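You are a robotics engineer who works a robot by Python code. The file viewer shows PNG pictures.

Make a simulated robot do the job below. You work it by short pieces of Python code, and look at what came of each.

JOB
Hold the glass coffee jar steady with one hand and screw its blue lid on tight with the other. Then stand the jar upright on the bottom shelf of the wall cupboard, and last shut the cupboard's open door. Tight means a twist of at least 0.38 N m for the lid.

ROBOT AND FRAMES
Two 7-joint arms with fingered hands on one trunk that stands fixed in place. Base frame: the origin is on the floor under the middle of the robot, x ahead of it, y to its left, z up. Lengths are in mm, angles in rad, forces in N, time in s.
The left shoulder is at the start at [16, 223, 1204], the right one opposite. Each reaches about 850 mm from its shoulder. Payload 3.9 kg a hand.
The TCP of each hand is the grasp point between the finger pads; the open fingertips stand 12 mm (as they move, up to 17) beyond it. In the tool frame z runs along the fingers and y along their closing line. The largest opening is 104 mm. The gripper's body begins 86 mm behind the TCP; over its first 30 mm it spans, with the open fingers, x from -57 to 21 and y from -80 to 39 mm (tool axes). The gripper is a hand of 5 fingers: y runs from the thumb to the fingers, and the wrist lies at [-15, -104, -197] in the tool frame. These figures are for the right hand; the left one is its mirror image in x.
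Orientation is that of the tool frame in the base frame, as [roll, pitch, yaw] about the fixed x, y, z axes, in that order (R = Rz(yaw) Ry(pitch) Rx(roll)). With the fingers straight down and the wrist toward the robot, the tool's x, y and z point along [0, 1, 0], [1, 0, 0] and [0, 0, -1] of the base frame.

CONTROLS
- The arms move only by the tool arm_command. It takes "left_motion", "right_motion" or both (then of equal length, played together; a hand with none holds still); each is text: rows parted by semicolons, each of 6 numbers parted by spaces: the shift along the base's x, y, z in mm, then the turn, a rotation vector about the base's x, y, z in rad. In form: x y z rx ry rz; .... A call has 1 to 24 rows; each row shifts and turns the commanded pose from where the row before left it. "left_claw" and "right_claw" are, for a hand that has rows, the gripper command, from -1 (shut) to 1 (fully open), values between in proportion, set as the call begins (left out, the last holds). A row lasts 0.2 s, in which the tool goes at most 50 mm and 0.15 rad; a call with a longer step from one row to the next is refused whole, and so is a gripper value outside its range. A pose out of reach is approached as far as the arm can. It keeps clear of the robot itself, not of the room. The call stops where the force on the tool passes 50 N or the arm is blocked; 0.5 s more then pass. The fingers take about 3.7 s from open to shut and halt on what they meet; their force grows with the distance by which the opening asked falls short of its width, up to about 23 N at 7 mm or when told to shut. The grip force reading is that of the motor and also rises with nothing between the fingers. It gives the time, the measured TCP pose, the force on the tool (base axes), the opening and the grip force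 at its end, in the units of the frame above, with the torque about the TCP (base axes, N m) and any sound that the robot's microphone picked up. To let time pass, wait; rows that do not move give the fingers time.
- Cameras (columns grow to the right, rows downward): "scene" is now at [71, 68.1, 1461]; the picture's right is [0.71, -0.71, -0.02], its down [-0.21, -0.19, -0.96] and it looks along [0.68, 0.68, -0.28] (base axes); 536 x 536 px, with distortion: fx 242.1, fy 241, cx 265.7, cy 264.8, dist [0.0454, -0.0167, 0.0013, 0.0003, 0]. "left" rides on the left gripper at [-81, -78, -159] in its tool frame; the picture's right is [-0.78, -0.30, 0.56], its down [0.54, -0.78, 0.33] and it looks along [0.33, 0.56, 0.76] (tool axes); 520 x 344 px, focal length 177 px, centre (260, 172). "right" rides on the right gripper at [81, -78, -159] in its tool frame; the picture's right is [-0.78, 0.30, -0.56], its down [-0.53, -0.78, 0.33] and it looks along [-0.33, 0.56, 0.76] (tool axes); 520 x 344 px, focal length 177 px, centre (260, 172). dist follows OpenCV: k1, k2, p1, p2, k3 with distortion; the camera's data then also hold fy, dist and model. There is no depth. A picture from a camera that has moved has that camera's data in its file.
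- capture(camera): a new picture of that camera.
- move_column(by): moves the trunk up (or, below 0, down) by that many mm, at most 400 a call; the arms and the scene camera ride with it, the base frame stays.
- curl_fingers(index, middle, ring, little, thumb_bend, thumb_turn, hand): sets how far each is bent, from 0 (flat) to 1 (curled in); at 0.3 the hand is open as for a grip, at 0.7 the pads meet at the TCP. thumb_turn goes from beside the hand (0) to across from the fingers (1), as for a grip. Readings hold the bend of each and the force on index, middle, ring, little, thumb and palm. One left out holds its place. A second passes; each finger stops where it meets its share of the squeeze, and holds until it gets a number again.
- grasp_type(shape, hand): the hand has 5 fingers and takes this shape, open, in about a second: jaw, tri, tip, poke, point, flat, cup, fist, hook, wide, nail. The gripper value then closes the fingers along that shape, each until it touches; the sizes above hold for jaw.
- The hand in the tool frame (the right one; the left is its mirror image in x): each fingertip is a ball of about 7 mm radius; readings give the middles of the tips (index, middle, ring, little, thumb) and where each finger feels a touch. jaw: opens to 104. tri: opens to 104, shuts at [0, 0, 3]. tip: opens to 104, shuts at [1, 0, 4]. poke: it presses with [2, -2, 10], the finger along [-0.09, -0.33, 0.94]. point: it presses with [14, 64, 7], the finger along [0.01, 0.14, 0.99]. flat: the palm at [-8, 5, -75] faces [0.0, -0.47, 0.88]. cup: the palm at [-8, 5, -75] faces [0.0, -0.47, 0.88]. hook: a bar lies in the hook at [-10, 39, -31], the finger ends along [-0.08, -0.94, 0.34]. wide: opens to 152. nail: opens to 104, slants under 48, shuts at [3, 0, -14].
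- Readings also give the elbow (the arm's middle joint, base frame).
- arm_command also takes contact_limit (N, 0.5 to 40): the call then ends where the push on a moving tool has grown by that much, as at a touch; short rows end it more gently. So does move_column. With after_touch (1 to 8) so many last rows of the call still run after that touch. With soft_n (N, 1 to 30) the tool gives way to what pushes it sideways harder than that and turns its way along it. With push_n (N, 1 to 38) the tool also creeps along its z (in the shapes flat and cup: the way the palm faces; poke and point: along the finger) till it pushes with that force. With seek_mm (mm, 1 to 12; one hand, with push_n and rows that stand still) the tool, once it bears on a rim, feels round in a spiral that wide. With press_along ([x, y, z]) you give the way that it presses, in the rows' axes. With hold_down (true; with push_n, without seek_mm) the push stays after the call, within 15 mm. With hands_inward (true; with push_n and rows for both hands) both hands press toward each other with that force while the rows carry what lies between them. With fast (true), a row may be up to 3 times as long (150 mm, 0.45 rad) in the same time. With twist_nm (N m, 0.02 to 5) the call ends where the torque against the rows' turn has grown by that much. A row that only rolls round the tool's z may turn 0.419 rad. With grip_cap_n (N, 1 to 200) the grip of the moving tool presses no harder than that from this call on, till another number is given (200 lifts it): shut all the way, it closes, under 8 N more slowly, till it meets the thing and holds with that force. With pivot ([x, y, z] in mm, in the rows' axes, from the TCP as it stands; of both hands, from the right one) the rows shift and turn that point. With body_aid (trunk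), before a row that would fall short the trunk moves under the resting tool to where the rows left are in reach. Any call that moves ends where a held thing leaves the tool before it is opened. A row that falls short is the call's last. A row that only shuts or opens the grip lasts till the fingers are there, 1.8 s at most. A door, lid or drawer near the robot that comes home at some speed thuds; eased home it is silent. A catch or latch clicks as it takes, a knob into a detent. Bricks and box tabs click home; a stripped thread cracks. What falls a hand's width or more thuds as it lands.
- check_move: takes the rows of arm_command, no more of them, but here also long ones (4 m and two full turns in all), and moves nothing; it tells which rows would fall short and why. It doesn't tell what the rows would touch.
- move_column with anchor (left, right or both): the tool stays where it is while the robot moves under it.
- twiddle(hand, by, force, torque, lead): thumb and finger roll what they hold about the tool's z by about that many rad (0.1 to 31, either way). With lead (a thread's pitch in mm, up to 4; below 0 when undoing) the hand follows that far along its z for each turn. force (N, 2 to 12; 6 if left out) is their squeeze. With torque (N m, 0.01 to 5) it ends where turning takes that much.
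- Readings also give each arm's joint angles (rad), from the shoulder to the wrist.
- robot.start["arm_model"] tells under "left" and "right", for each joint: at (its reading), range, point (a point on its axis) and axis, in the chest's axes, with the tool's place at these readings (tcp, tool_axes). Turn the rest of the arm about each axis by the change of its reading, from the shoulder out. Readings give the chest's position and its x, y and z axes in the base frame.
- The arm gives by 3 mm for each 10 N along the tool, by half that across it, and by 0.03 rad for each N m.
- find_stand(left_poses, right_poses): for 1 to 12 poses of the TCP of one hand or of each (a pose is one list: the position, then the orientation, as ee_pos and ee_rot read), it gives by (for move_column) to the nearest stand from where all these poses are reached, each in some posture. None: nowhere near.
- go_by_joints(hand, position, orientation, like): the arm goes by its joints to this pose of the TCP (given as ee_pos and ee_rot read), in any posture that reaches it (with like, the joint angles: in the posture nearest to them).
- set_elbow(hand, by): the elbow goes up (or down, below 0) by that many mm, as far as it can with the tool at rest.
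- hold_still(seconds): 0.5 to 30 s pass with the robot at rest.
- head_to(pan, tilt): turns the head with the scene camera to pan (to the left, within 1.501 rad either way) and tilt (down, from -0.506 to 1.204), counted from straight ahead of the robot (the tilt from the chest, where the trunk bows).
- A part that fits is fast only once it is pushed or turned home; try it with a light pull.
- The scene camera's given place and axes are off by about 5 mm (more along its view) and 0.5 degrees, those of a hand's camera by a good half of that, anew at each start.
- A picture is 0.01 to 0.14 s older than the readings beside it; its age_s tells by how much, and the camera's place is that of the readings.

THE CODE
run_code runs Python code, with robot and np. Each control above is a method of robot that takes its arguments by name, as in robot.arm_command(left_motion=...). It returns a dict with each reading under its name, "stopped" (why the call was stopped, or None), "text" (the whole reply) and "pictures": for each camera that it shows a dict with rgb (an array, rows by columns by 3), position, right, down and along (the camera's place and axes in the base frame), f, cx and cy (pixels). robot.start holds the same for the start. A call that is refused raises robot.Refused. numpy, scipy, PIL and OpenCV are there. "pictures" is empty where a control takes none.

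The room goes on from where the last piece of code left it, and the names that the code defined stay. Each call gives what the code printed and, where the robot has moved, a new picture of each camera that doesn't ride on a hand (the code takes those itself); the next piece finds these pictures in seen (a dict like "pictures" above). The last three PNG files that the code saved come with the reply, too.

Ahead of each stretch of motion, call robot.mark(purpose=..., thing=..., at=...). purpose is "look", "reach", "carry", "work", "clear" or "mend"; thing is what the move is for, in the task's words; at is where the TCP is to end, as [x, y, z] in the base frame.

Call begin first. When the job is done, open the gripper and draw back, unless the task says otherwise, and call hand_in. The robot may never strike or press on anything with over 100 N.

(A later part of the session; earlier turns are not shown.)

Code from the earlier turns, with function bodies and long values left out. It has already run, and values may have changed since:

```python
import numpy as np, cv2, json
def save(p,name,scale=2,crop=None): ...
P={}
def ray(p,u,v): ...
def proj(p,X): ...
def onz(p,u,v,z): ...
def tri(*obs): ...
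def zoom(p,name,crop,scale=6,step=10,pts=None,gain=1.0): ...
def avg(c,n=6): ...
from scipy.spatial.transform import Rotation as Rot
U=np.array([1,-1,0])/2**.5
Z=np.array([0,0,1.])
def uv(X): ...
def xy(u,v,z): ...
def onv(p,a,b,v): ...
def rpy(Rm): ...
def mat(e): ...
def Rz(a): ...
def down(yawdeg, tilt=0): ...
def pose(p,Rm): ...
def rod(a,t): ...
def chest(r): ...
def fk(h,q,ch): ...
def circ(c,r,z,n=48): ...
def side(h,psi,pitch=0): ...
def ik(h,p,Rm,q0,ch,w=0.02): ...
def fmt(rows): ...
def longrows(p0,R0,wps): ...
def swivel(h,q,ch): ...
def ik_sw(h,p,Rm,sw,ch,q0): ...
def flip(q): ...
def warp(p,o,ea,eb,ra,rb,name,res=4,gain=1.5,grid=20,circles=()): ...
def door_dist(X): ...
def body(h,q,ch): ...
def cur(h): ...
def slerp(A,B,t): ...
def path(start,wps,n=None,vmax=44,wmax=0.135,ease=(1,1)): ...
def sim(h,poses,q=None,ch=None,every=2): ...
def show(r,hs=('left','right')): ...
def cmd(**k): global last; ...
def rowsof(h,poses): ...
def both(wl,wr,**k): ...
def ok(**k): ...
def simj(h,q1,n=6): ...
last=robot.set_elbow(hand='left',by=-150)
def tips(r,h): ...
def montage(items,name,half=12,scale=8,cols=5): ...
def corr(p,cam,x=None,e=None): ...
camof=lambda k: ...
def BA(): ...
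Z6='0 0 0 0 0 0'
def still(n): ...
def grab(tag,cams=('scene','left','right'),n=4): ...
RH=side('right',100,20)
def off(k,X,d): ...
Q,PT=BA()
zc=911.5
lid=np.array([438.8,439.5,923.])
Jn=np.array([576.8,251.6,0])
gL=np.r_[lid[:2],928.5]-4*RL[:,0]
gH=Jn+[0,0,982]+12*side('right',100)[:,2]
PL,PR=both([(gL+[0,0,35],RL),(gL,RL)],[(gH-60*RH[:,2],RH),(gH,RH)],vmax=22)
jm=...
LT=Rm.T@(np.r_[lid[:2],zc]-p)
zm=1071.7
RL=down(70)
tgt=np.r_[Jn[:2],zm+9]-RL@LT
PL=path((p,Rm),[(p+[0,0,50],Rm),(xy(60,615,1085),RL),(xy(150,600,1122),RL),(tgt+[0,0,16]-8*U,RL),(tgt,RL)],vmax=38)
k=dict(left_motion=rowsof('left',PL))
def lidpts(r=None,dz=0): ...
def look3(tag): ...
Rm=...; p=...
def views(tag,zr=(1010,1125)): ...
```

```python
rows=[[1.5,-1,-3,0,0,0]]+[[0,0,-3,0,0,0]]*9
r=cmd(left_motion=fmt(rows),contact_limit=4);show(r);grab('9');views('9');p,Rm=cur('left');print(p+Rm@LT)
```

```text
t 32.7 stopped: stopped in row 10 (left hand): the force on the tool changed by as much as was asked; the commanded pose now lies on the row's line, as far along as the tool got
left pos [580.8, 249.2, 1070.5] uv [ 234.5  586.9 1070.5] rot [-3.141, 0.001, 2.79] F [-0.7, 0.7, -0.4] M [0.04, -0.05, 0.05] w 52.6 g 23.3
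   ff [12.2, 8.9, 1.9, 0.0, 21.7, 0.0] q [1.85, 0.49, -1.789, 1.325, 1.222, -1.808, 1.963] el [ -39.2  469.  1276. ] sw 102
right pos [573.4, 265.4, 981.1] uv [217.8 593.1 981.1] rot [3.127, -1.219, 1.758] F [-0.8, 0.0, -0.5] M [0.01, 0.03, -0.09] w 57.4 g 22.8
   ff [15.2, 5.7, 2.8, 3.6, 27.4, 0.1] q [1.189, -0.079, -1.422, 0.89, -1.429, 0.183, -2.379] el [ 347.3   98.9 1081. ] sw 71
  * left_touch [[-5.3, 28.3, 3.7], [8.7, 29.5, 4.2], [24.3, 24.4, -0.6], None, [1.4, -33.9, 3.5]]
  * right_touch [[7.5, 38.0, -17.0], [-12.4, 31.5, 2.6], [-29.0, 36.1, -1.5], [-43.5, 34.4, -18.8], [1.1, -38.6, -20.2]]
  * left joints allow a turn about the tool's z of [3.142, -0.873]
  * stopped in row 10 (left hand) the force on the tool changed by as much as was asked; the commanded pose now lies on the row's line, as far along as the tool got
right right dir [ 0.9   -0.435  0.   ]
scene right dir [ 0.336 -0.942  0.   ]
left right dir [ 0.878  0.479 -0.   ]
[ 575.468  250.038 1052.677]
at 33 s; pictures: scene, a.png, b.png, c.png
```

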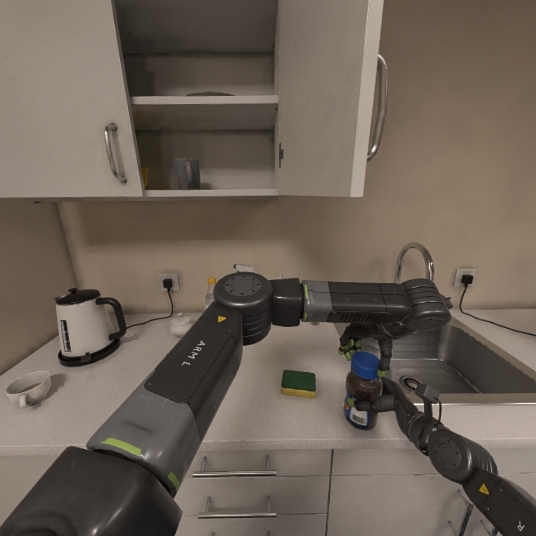

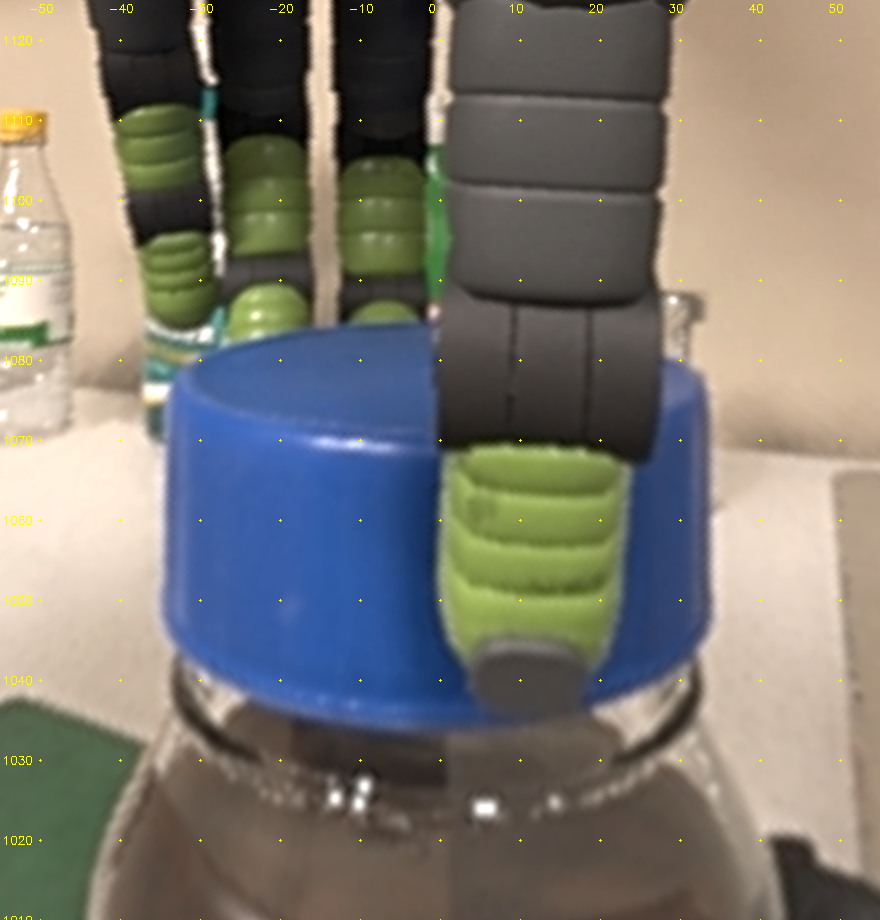

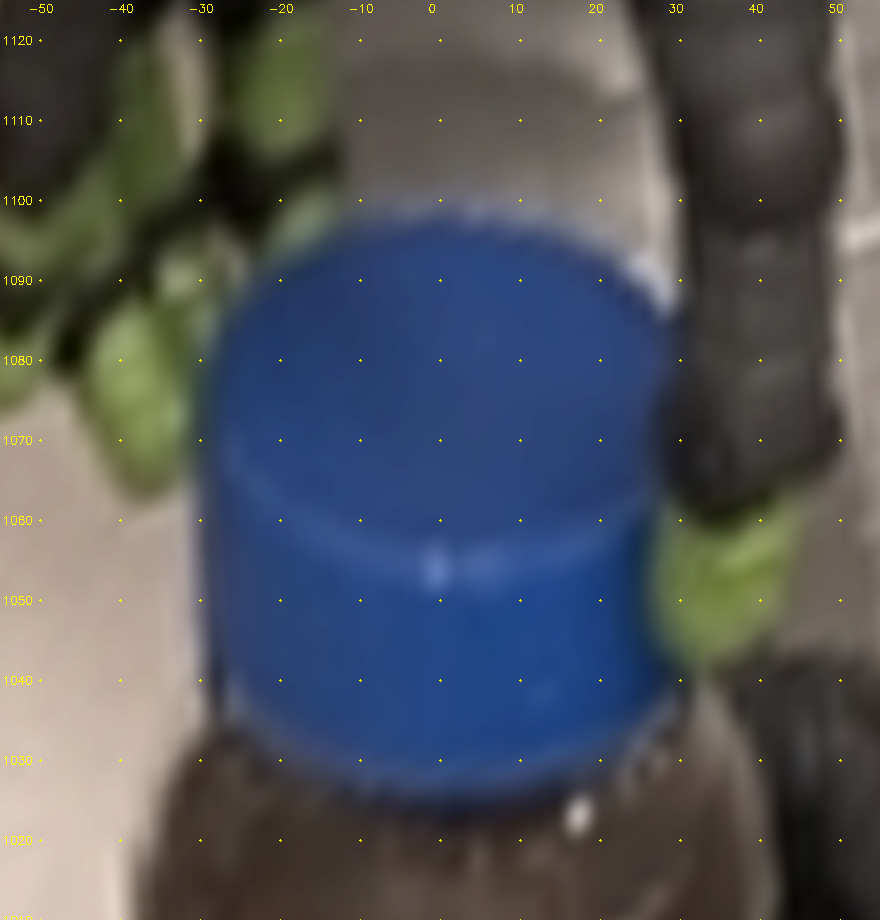

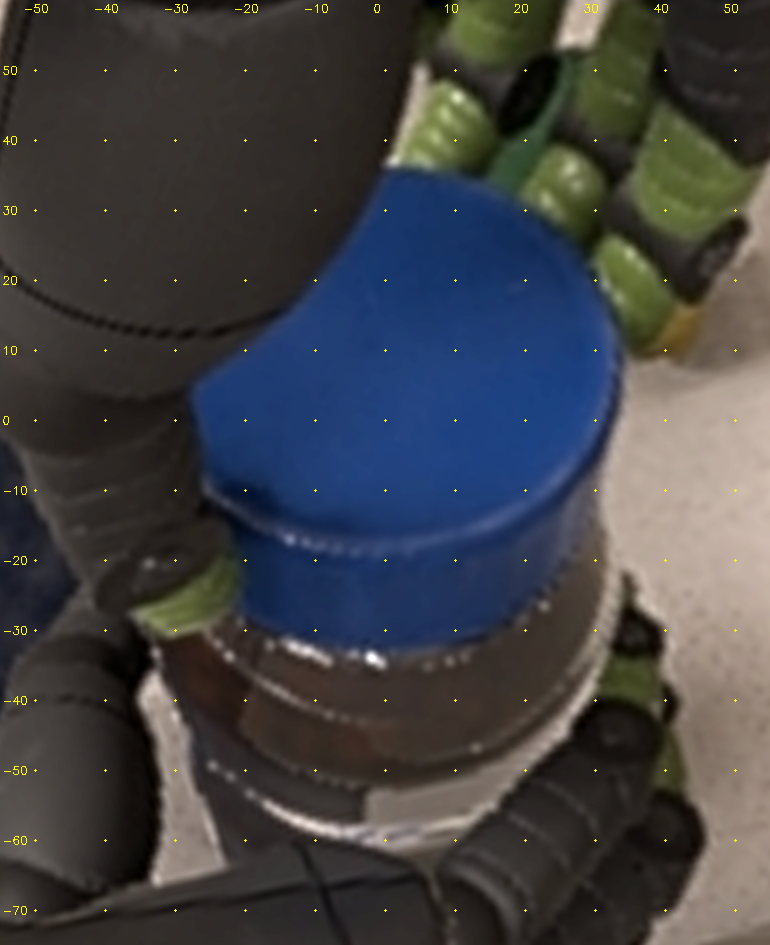

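```python
p,Rm=cur('left');piv=Rm@LT;piv[2]=0;print(piv)
n=20;a=-2.88/n
poses=[(p+piv-Rz(a*(i+1))@piv,Rz(a*(i+1))@Rm) for i in range(n)]
sim('left',poses,every=5)
if ok(left_motion=rowsof('left',poses)):
    robot.mark(purpose='work',thing='blue lid',at=[float(x) for x in poses[-1][0]])
    r=cmd(left_motion=fmt([[0,0,0,0,0,a]]*n),pivot=[float(x) for x in piv],push_n=5,twist_nm=0.3);show(r);grab('10');views('10');p,Rm=cur('left');print(p+Rm@LT)
```

```text
[-5.332  0.838  0.   ]
0 [ 235.  586. 1070.] wr [ 250.  482. 1268.] el [ -53.  477. 1276.] [ 1.86  0.53 -1.79  1.4   1.19 -1.74  1.87] sw 102 err 0.0 door 140.0 low 1055.0
5 [ 235.  582. 1070.] wr [ 178.  494. 1268.] el [-125.  492. 1268.] [ 1.87  0.76 -1.77  1.63  1.15 -1.34  1.28] sw 98 err 0.0 door 140.0 low 1055.0
10 [ 233.  579. 1070.] wr [ 132.  551. 1268.] el [-166.  496. 1246.] [ 1.8   0.89 -1.67  1.57  1.48 -1.02  0.36] sw 92 err 0.0 door 133.0 low 1055.0
15 [ 230.  578. 1070.] wr [ 134.  624. 1268.] el [-138.  499. 1222.] [ 1.66  0.82 -1.47  1.24  1.97 -1.22 -0.7 ] sw 84 err 0.0 door 135.0 low 1055.0
19 [ 227.  580. 1070.] wr [ 172.  669. 1268.] el [ -67.  489. 1221.] [ 1.64  0.6  -1.41  0.81  2.11 -1.63 -1.38] sw 81 err 0.0 door 148.0 low 1055.0
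every row is in reach
t 37.3 stopped: None
left pos [571.7, 248.5, 1068.7] uv [ 228.5  580.  1068.7] rot [3.134, -0.004, -0.093] F [-2.3, -2.6, 5.2] M [-0.02, 0.04, 0.03] w 51.7 g 23.2
   ff [14.1, 8.7, 2.0, 0.0, 22.6, 0.0] q [1.607, 0.597, -1.325, 0.813, 2.051, -1.655, -1.37] el [ -67.2  487.2 1213.1] sw 77
right pos [573.9, 265.5, 981.0] uv [218.1 593.5 981. ] rot [3.127, -1.219, 1.758] F [2.4, 1.1, -0.1] M [0.0, -0.06, -0.04] w 58.3 g 22.8
   ff [17.6, 6.5, 3.1, 2.1, 25.5, 0.0] q [1.185, -0.08, -1.417, 0.887, -1.426, 0.185, -2.389] el [ 347.1   96.1 1077.7] sw 71
  * left_touch [[-5.2, 28.8, 4.0], [10.1, 29.9, 4.2], [23.6, 22.9, 0.2], None, [1.0, -33.8, 3.1]]
  * right_touch [[8.3, 38.9, -17.5], [-11.7, 31.2, 1.3], [-28.4, 35.9, -2.2], [-43.5, 33.9, -18.6], [1.7, -38.7, -20.3]]
  * left joints allow a turn about the tool's z of [0.349, -4.014]
right right dir [ 0.901 -0.433  0.   ]
scene right dir [ 0.336 -0.942  0.   ]
left right dir [-0.716 -0.698  0.   ]
[ 577.144  248.9   1050.895]
at 37 s; pictures: scene, a.png, b.png, c.png
```

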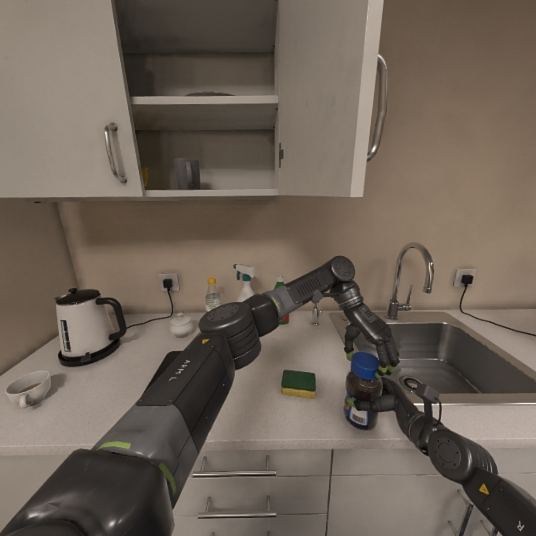

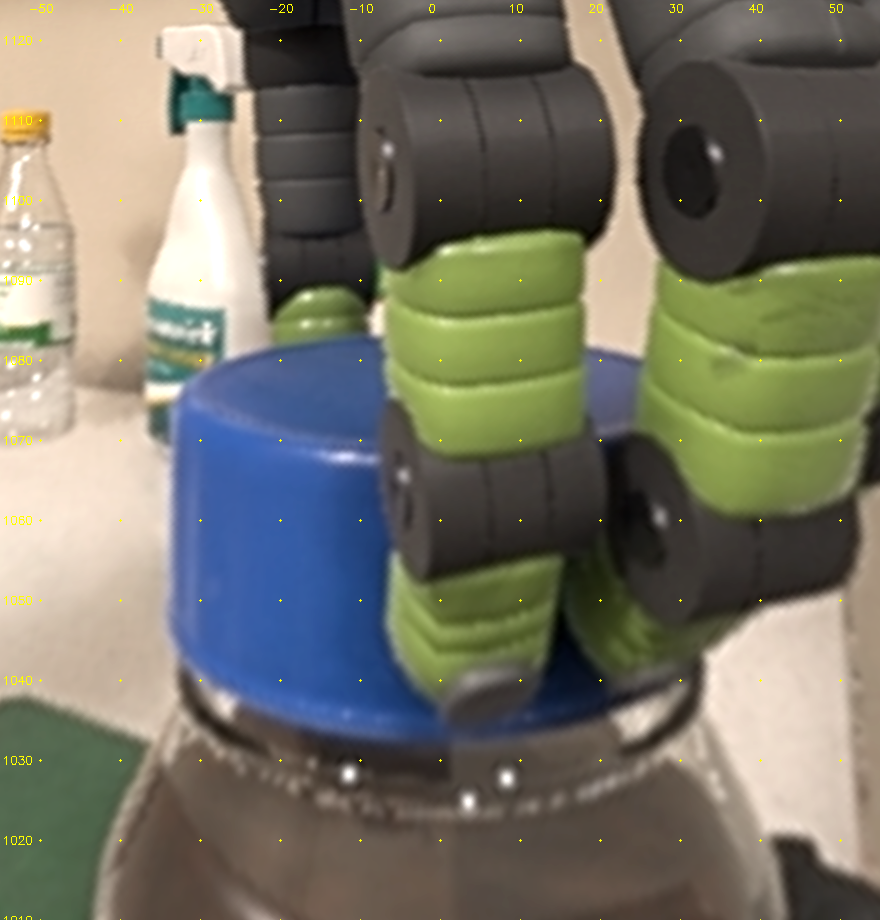

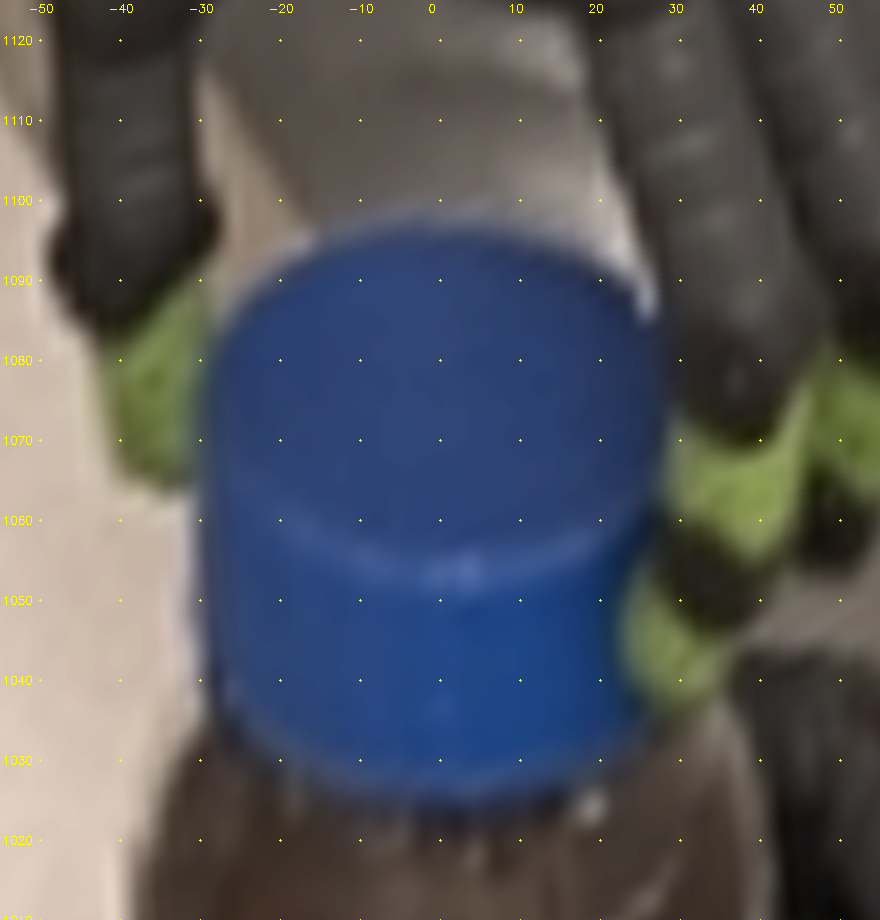

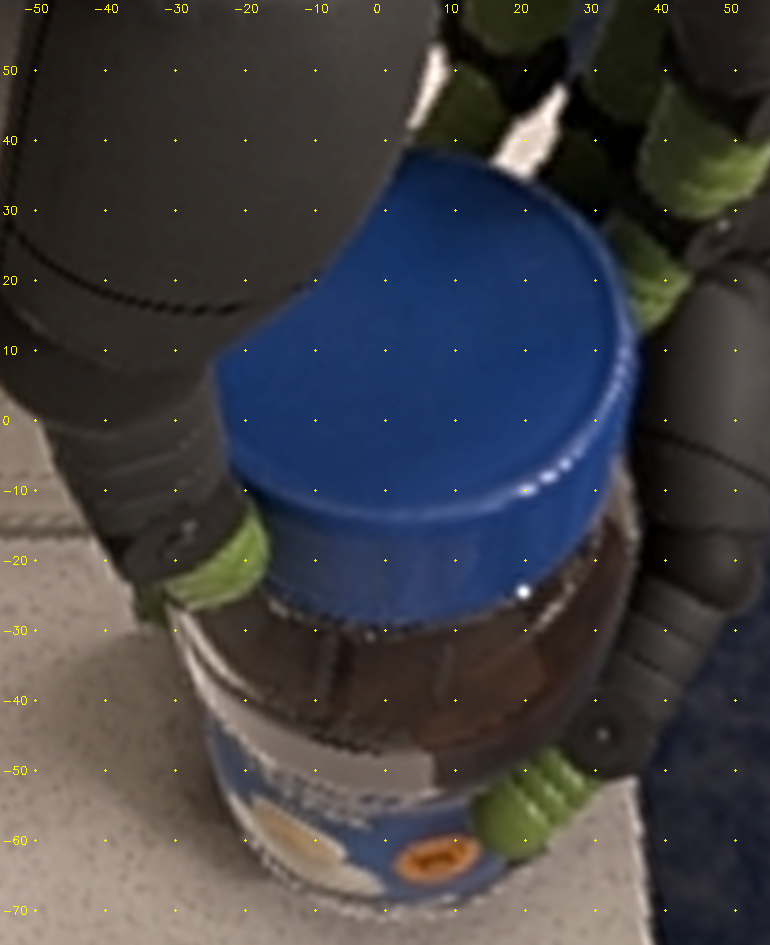

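```python
AX=np.array([576.3,249.6,0])
def back(yaw,z):
    r=cmd(left_motion=Z6,left_claw=0.6);show(r,['left'])
    p,Rm=cur('left');y0=np.degrees(np.arctan2(Rm[1,1],Rm[0,1]));n=int(np.ceil(np.radians(yaw-y0)/0.145))
    poses=[]
    for y in np.linspace(y0,yaw,n+1)[1:]:
        Rn=down(y);q=AX-Rn@LT;q[2]=z;poses.append((q,Rn))
    k=dict(left_motion=rowsof('left',poses))
    assert max(r['left_finger forces'])<1 and ok(**k)
    robot.mark(purpose='reach',thing='blue lid',at=[float(x) for x in poses[-1][0]])
    r=cmd(**k);show(r,['left'])
    assert not r['stopped']
    r=cmd(left_motion=Z6,left_claw=-1);show(r,['left'])
def stroke(total,n,tw,push=5):
    p,Rm=cur('left');piv=AX-p;piv[2]=0;print('pivot',piv)
    robot.mark(purpose='work',thing='blue lid',at=[float(x) for x in p+piv-Rz(-total)@piv])
    r=cmd(left_motion=fmt([[0,0,0,0,0,-total/n]]*n),pivot=[float(x) for x in piv],push_n=push,twist_nm=tw);show(r)
    p,R2=cur('left');print('turned',np.degrees(Rot.from_matrix(R2@Rm.T).as_rotvec()),p+R2@LT)
back(70,1069)
stroke(2.88,22,0.25)
grab('11');views('11')
```

```text
t 39.6 stopped: None
left pos [571.9, 248.3, 1068.8] uv [ 228.8  580.  1068.8] rot [3.132, -0.004, -0.093] F [0.1, 0.5, 0.5] M [-0.01, 0.02, 0.02] w 81.0 g 0.0
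   ff [0.0, 0.0, 0.0, 0.0, 0.0, 0.1] q [1.606, 0.597, -1.321, 0.815, 2.051, -1.655, -1.368] el [ -67.2  487.2 1213.1] sw 76
  * left_mean force [-0.39, -0.27, 0.43]
  * right_mean force [0.24, -0.02, -0.09]
  * right_touch [[7.7, 37.6, -16.7], [-11.2, 30.7, 1.8], [-28.9, 36.3, -1.0], [-43.2, 33.6, -19.8], [3.1, -39.1, -20.3]]
  * left joints allow a turn about the tool's z of [0.349, -4.014]
every row is in reach
t 44.0 stopped: None
left pos [581.3, 249.6, 1065.7] uv [ 234.5  587.5 1065.7] rot [-3.128, -0.002, 2.804] F [-0.6, -1.0, -0.6] M [0.0, 0.0, 0.02] w 81.0 g 0.0
   ff [0.1, 0.0, 0.0, 0.0, 0.1, 0.0] q [1.784, 0.501, -1.684, 1.321, 1.155, -1.862, 1.95] el [ -39.   472.4 1258.7] sw 97
  * right_touch [[7.6, 38.2, -17.0], [-12.3, 31.6, 1.6], [-29.4, 36.4, -0.6], [-43.0, 35.5, -21.0], [0.6, -38.8, -21.1]]
  * left joints allow a turn about the tool's z of [3.142, -1.047]
t 45.9 stopped: None
left pos [581.3, 249.6, 1066.9] uv [ 234.5  587.5 1066.9] rot [-3.13, -0.002, 2.797] F [-0.1, -2.9, 0.0] M [-0.17, 0.04, -0.06] w 53.7 g 22.4
   ff [11.4, 7.1, 0.7, 0.0, 22.1, 0.0] q [1.784, 0.504, -1.684, 1.33, 1.152, -1.861, 1.951] el [ -41.6  475.7 1258.9] sw 97
  * left_mean force [-0.24, -0.76, 0.07]
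  * left_touch [[-4.9, 31.4, 4.0], [11.9, 32.0, 3.0], [24.6, 25.1, -0.3], None, [0.2, -31.5, 2.8]]
  * right_mean force [0.8, 0.16, 0.12]
  * right_touch [[7.9, 38.1, -16.0], [-12.4, 31.1, 2.6], [-29.5, 35.9, -0.8], [-43.0, 33.7, -19.8], [2.9, -39.6, -19.9]]
  * left joints allow a turn about the tool's z of [3.142, -1.047]
pivot [-5.  0.  0.]
t 49.1 stopped: stopped in row 14 (left hand): the torque grew by the amount asked; the commanded pose is now the measured one
left pos [576.8, 245.5, 1064.1] uv [ 234.3  581.5 1064.1] rot [-3.131, 0.001, 1.2] F [-2.2, -0.8, 1.5] M [0.01, -0.01, 0.12] w 51.5 g 22.8
   ff [11.5, 7.7, 2.6, 0.1, 23.5, 0.1] q [1.674, 0.89, -1.497, 1.559, 1.419, -1.103, 0.339] el [-158.2  497.7 1220.4] sw 86
right pos [575.5, 264.8, 981.0] uv [219.7 594.2 981. ] rot [3.123, -1.224, 1.753] F [0.9, 1.8, -0.2] M [0.09, 0.04, -0.08] w 58.3 g 22.8
   ff [16.5, 6.4, 3.5, 0.5, 24.9, 0.0] q [1.197, -0.077, -1.44, 0.892, -1.442, 0.168, -2.346] el [ 352.8   93.8 1080.4] sw 72
  * left_touch [[-5.2, 31.2, 3.6], [9.8, 32.0, 4.2], [25.3, 26.1, 0.2], None, [0.9, -31.2, 3.6]]
  * right_touch [[7.6, 38.5, -16.7], [-12.3, 30.8, 3.1], [-27.4, 36.3, -1.4], [-42.6, 33.9, -19.3], [2.2, -38.6, -20.6]]
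  * left joints allow a turn about the tool's z of [1.571, -2.618]
  * stopped in row 14 (left hand) the torque grew by the amount asked; the commanded pose is now the measured one
turned [ -0.148  -0.138 -91.501] [ 577.574  250.88  1046.288]
right right dir [ 0.9   -0.436  0.   ]
scene right dir [ 0.335 -0.942  0.   ]
left right dir [ 0.498 -0.867  0.   ]
at 49 s; pictures: scene, a.png, b.png, c.png
```

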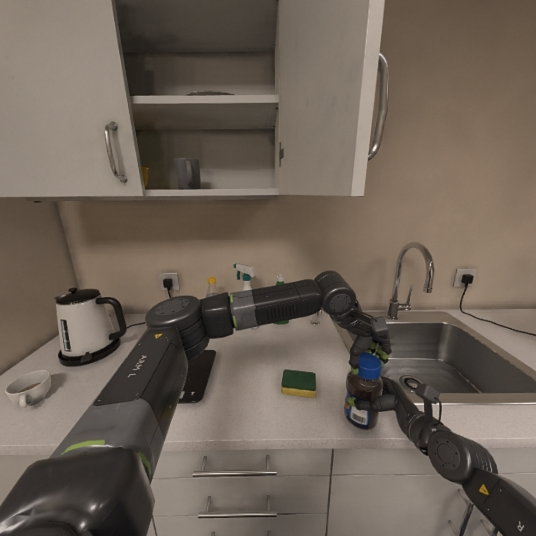

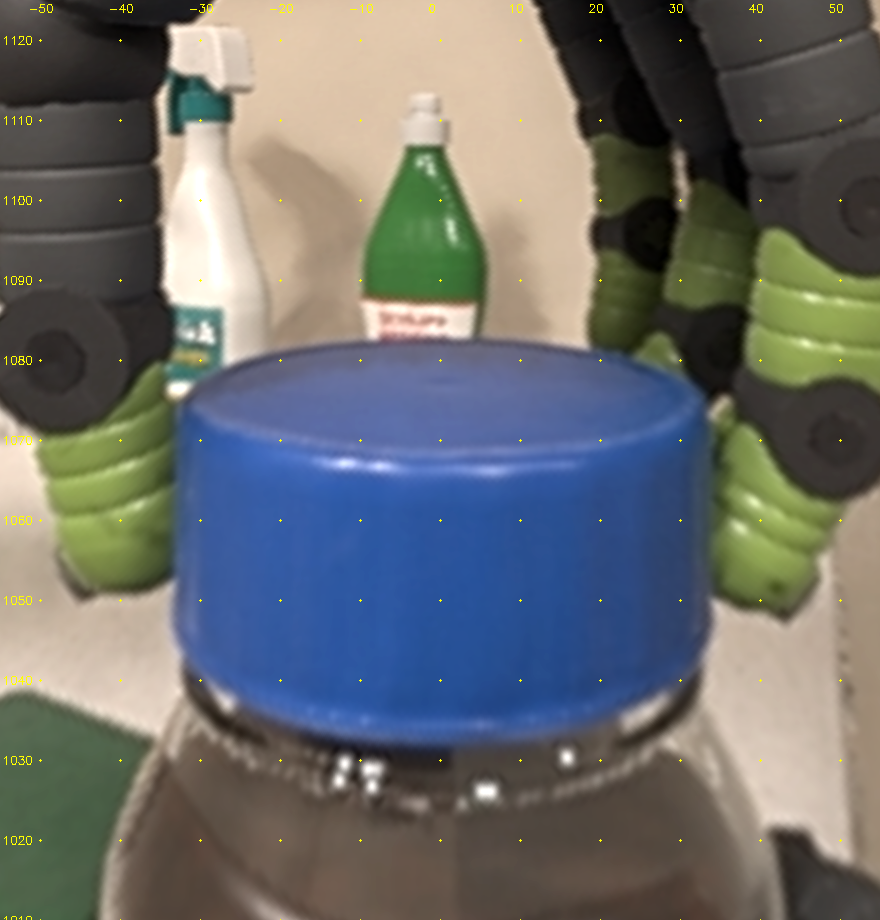

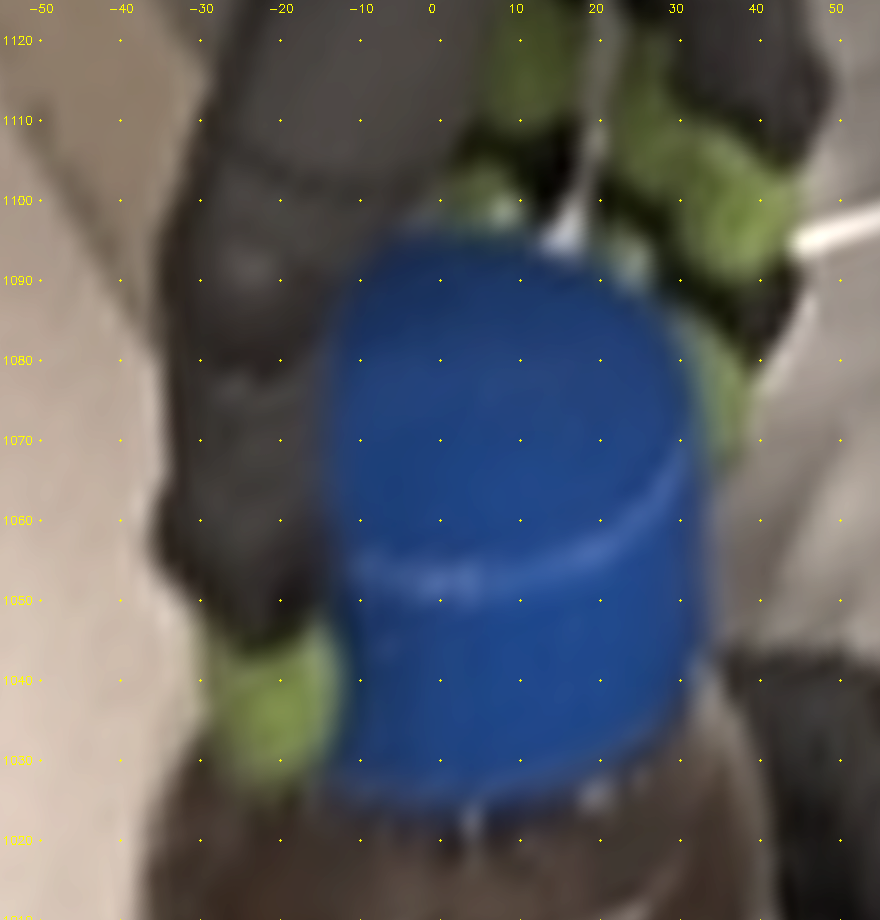

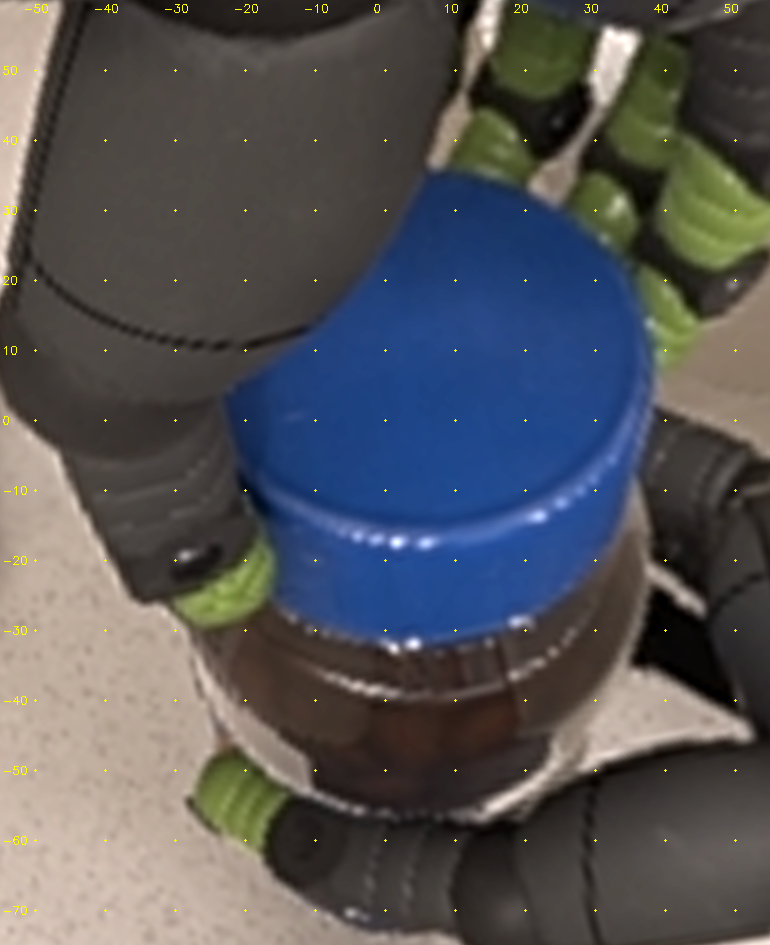

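```python
AX=np.array([577.3,250.6,0])
stroke(0.16,5,0.45)
```

```text
pivot [0.5 5.1 0. ]
t 51.0 stopped: None
left pos [575.7, 245.7, 1063.7] uv [ 233.3  580.8 1063.7] rot [-3.131, 0.003, 1.057] F [1.9, 0.8, 3.9] M [0.0, -0.02, 0.49] w 52.0 g 22.9
   ff [12.8, 7.4, 2.6, 0.0, 22.4, 0.0] q [1.648, 0.887, -1.463, 1.501, 1.525, -1.093, 0.115] el [-159.   498.1 1217.3] sw 85
right pos [577.5, 266.2, 980.2] uv [220.1 596.6 980.2] rot [3.097, -1.223, 1.766] F [-4.6, -0.1, 0.1] M [0.1, -0.16, -0.53] w 57.9 g 22.6
   ff [14.8, 5.9, 3.3, 0.3, 28.5, 0.0] q [1.203, -0.08, -1.459, 0.888, -1.454, 0.147, -2.318] el [ 350.4  101.  1079.3] sw 73
  * left_touch [[-4.3, 30.7, 4.5], [11.2, 30.7, 3.8], [24.9, 25.1, -0.4], None, [-0.8, -32.8, 3.1]]
  * right_touch [[7.9, 38.8, -17.8], [-12.6, 31.4, 3.2], [-29.4, 36.3, -1.5], None, [1.4, -39.1, -19.8]]
  * left joints allow a turn about the tool's z of [1.396, -2.793]
turned [-0.104  0.049 -8.193] [ 577.215  250.884 1045.877]
at 51 s; pictures: scene
```

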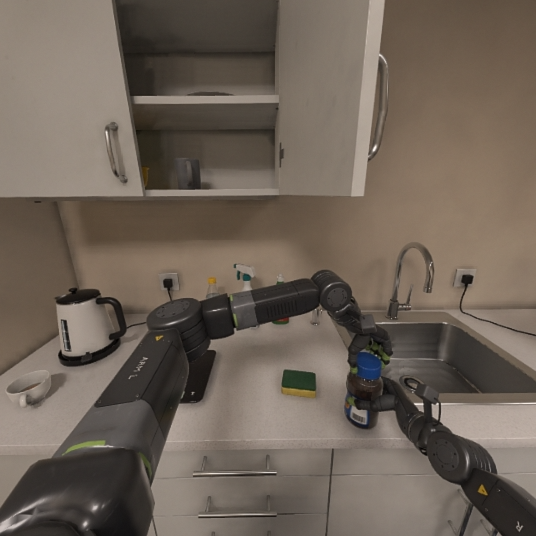

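```python
stroke(0.036,2,0.15,push=4)
grab('12');views('12')
zoom(Q['scene12'],'b.png',(320,320,420,440),8,10,gain=1.4)
print(last['text'][-600:])
```

```text
pivot [1.6 4.9 0. ]
t 52.0 stopped: None
left pos [575.7, 245.7, 1063.7] uv [ 233.3  580.8 1063.7] rot [-3.132, -0.001, 1.023] F [1.9, 0.6, 2.9] M [0.01, -0.08, 0.57] w 52.0 g 23.1
   ff [12.4, 7.8, 3.3, 0.0, 23.0, 0.0] q [1.642, 0.887, -1.454, 1.489, 1.55, -1.094, 0.063] el [-162.7  495.5 1214. ] sw 84
right pos [577.9, 266.4, 980.1] uv [220.3 597.  980.1] rot [3.1, -1.226, 1.763] F [-3.3, -0.8, 0.7] M [0.04, -0.19, -0.65] w 57.9 g 23.3
   ff [14.6, 6.0, 3.1, 0.5, 28.5, 0.1] q [1.204, -0.08, -1.461, 0.887, -1.457, 0.143, -2.313] el [ 349.4  101.8 1083.9] sw 73
  * left_touch [[-4.4, 31.3, 3.7], [10.8, 30.3, 4.6], [24.4, 25.0, -0.3], None, [-1.4, -31.3, 3.2]]
  * right_touch [[7.8, 37.6, -16.8], [-11.0, 30.9, 3.0], [-28.6, 35.8, -1.3], [-43.2, 34.3, -19.9], [1.6, -38.6, -19.6]]
  * left joints allow a turn about the tool's z of [1.396, -2.793]
turned [ 0.169 -0.165 -1.948] [ 577.443  250.881 1045.897]
right right dir [ 0.898 -0.44   0.   ]
scene right dir [ 0.335 -0.942  0.   ]
left right dir [ 0.334 -0.942  0.   ]
rtips: [[5.8, 34.8, 4.1], [-11.6, 35.2, 3.6], [-28.3, 41.9, -0.1], [-43.4, 42.3, -12.3], [0.5, -39.1, 2.5]]
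right_touch: [[7.8, 37.6, -16.8], [-11.0, 30.9, 3.0], [-28.6, 35.8, -1.3], [-43.2, 34.3, -19.9], [1.6, -38.6, -19.6]]
right_joint angles: [1.204, -0.08, -1.461, 0.887, -1.457, 0.143, -2.313]
right_elbow: [319.0, -175.1, 1083.9]
left joints allow a turn about the tool's z of: [1.396, -2.793]
trunk travel left (down, up): [-317.0, 74.0]
chest position: [-22.5, 1.5, 1203.5]
chest axes: [[0.9997, -0.0001, -0.0226], [0.0, 1.0, -0.0017], [0.0226, 0.0017, 0.9997]]
head pan, tilt: [0.785, 0.272]
at 52 s; pictures: scene, a.png, c.png, b.png
```

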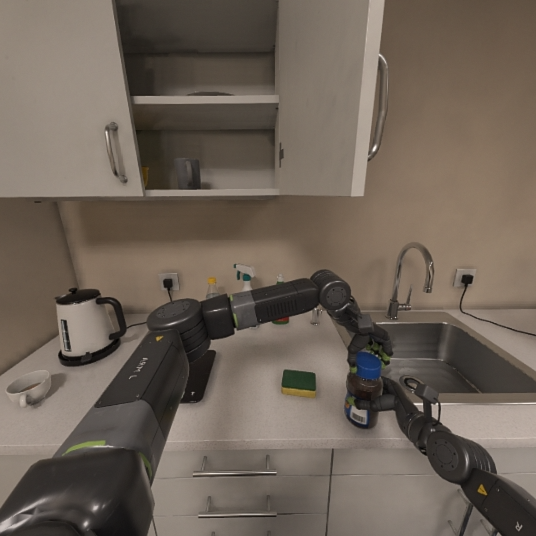

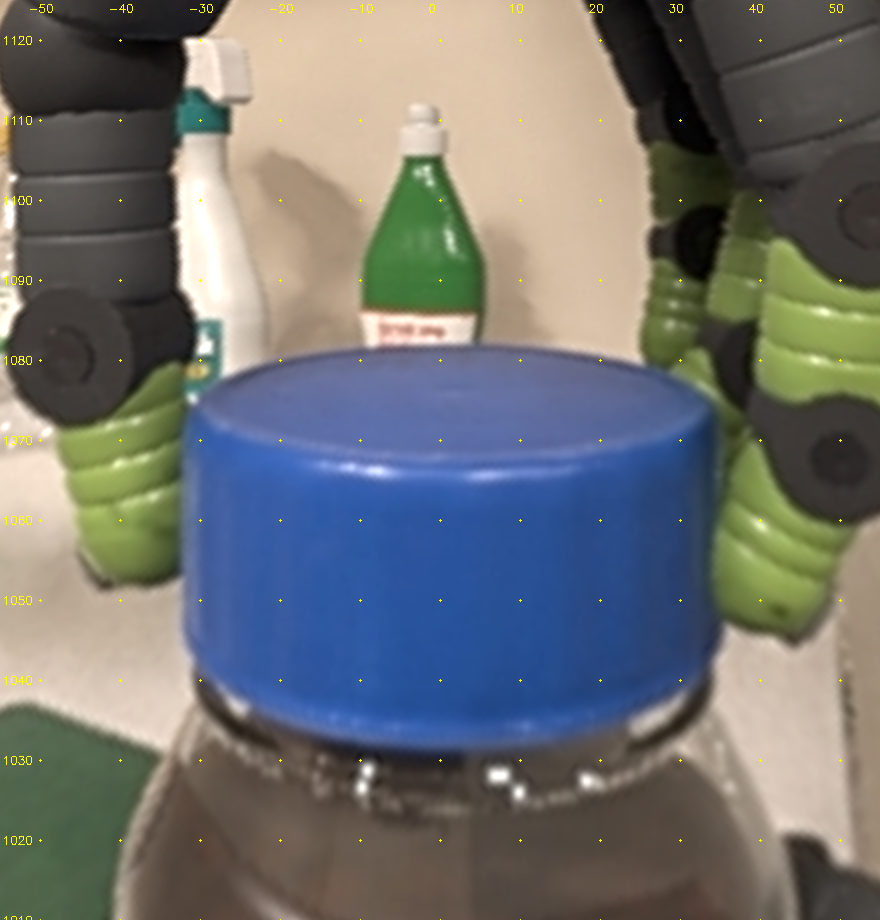

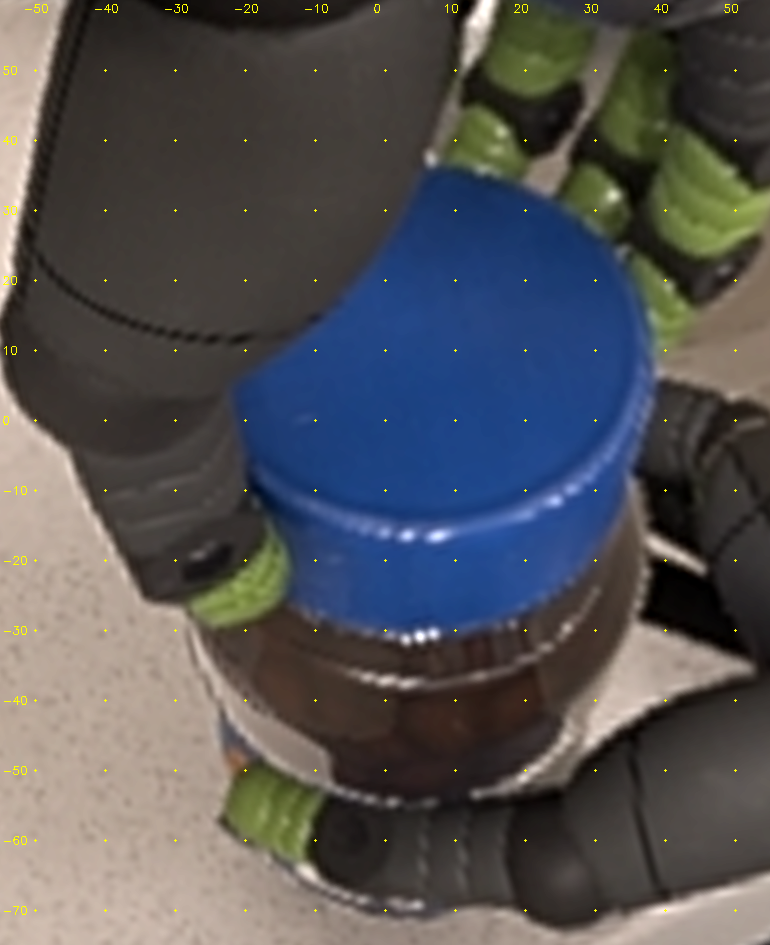

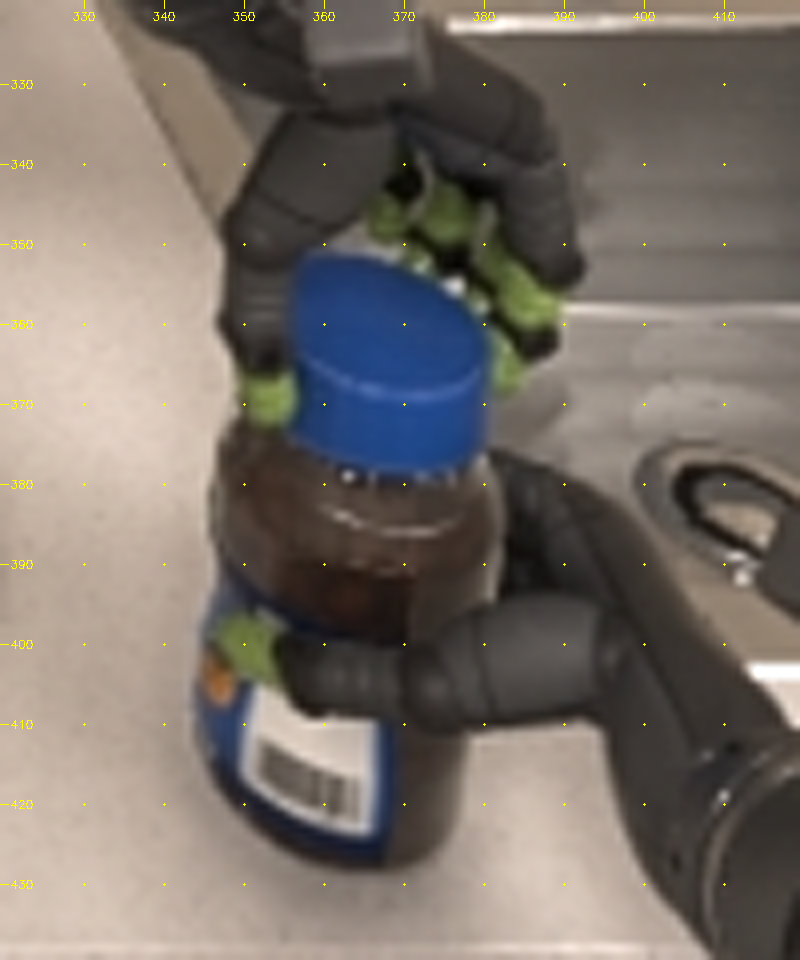

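```python
S=Q['scene12'];P['scene13']=avg('scene',12);S=Q['scene13']=corr(P['scene13'],'scene')
zoom(S,'a.png',(90,85,300,215),5,10,gain=1.6)
zoom(S,'b.png',(260,30,410,215),5,10,gain=1.6)
zoom(Q['right1'],'c.png',(0,0,90,80),10,10,gain=1.3)
print('wall',[uv(onz(S,a,310.3,zc)) for a in (230,265,330)])
```

```text
wall [array([-173.4, 1159.8,  911.5]), array([  -4.8, 1153.9,  911.5]), array([ 304.2, 1145.7,  911.5])]
at 52 s; pictures: a.png, b.png, c.png
```

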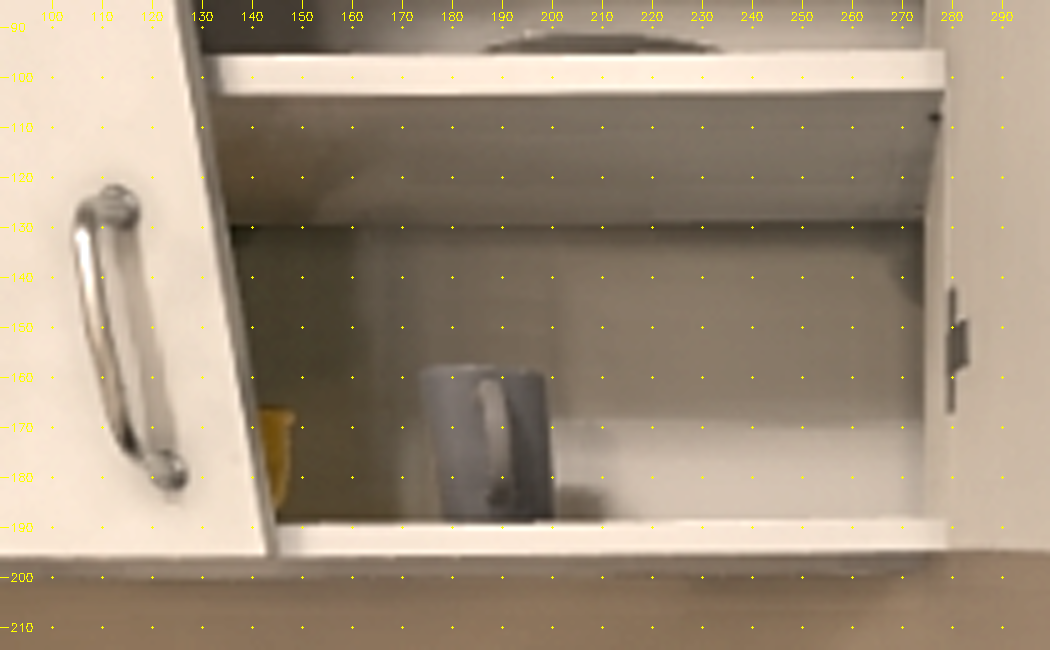

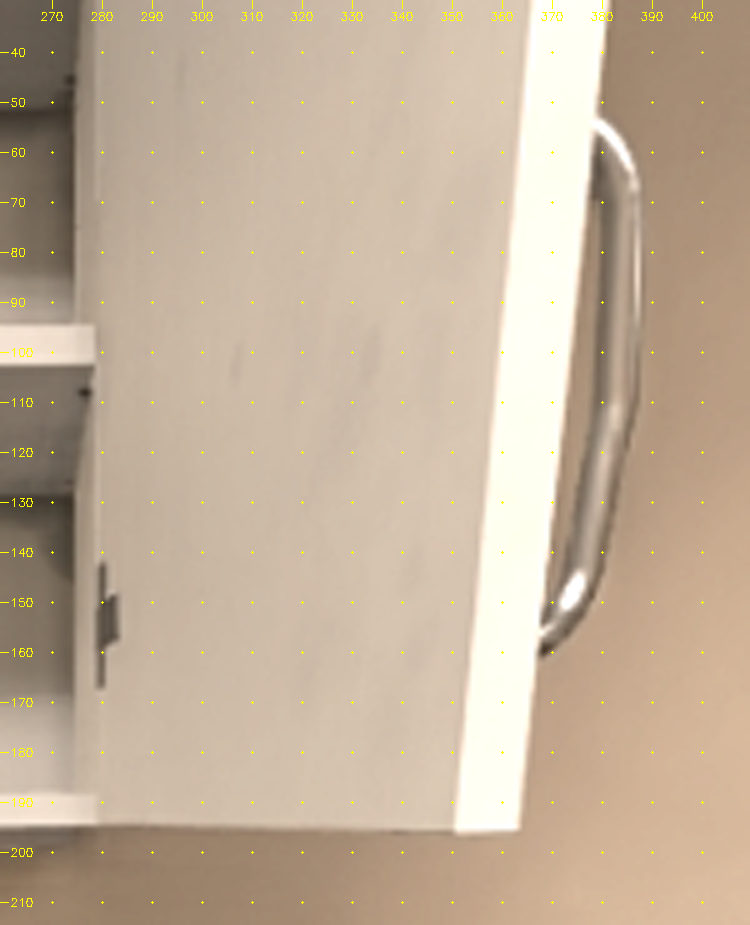

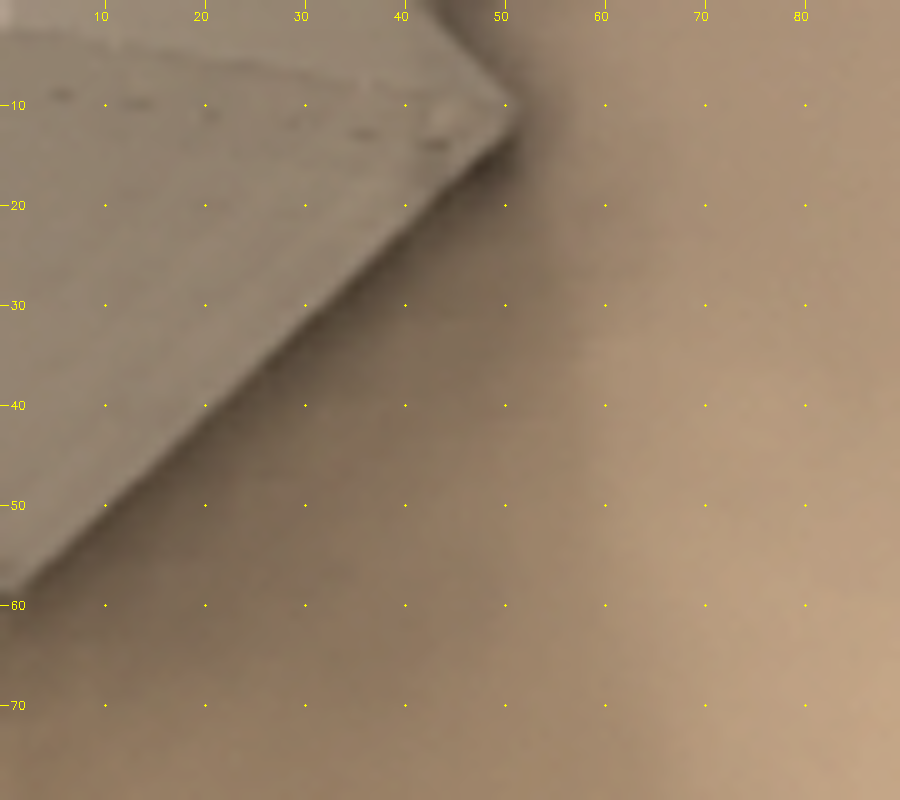

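```python
X,e=tri((Q['right1'],51.7,10.7),(Q['left0'],55.5,190),(S,276,199));print('back corner',uv(X),e)
X2,e=tri((Q['right1'],51.7,10.7),(Q['left0'],55.5,190));print('back corner',uv(X2),e)
print('front corner',uv(onz(Q['right1'],0.5,2.5,X[2])))
for vb in (1135,1145):
    zb=onv(S,200,129.3,vb)[2];f=onz(S,200,103.2,zb);print(vb,zb,uv(f))
for v in (845,860):
    print(v,'shelf top',uv(onv(S,200,188.7,v)),'bottom',uv(onv(S,200,195.3,v)),'right',uv(onv(S,278.5,190,v)),'Ldoor',uv(onv(S,142.8,195.5,v-19)),uv(onv(S,145.5,195.5,v-1)),'Lhandle',uv(onv(S,113,126,v-19)),uv(onv(S,123,178.5,v-19)))
for v in (440,455,470):
    print(v,uv(onv(S,350.5,195.7,v)),uv(onv(S,363.3,195.5,v+3)),uv(onv(S,365.5,31,v)),uv(onv(S,381,31,v+3)),'handle',uv(onv(S,378,57,v+45)),uv(onv(S,367,158,v+45)),uv(onv(S,387,105,v+50)))
for v in (920,980,1040): print('mug',uv(onv(S,173.8,159,v)),uv(onv(S,198.7,159,v)))
for k in ['left10','left12','left8','left11']:
    print(k,proj(Q[k],[xy(50,850,1452),xy(125,455,1452),xy(-350,830,1452)]).round())
```

```text
back corner [  56.4 1153.1 1444.1] [9.8, 7.5, 16.8]
back corner [  62.9 1144.6 1451. ] [0.2, 0.2]
front corner [  70.7  966.  1444.1]
1135 1686.5462690288464 [-168.5  857.3 1686.5]
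1145 1688.7691182987408 [-170.1  864.6 1688.8]
845 shelf top [-187.   845.  1468.9] bottom [-188.7  845.  1450.4] right [  41.8  845.  1462.5] Ldoor [-345.2  826.  1451.3] [-346.1  844.  1451.1] Lhandle [-392.6  826.  1626.2] [-391.8  826.  1497. ]
860 shelf top [-190.7  860.  1469.1] bottom [-192.5  860.  1450.3] right [  42.6  860.  1462.6] Ldoor [-352.4  841.  1451.2] [-353.  859. 1451.] Lhandle [-400.8  841.  1629.7] [-399.8  841.  1497.9]
440 [ 115.1  440.  1450.2] [ 133.2  443.  1450.1] [ 114.8  440.  1626.1] [ 133.2  443.  1627.3] handle [ 149.3  485.  1621.2] [ 149.2  485.  1501.4] [ 170.6  490.  1568.5]
455 [ 120.2  455.  1450. ] [ 139.   458.  1449.8] [ 119.9  455.  1633.6] [ 139.1  458.  1634.8] handle [ 155.1  500.  1627.6] [ 155.   500.  1503.2] [ 177.2  505.  1572.9]
470 [ 125.3  470.  1449.7] [ 144.9  473.  1449.5] [ 125.   470.  1641.1] [ 144.9  473.  1642.3] handle [ 161.  515. 1634.] [ 160.9  515.  1504.9] [ 183.8  520.  1577.2]
mug [-277.6  920.  1558. ] [-201.2  920.  1557.5]
mug [-297.9  980.  1565.4] [-215.9  980.  1564.9]
mug [-318.2 1040.  1572.8] [-230.6 1040.  1572.3]
left10 [[350.  57.]
 [373. 419.]
 [198. 106.]]
left12 [[1198. -209.]
 [ 332.  198.]
 [ 490. -169.]]
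left8 [[-285. -314.]
 [ 938.   26.]
 [-117.   52.]]
left11 [[2202. -402.]
 [ 345.  178.]
 [ 655. -278.]]
at 52 s; pictures: none, as the robot has not moved
```

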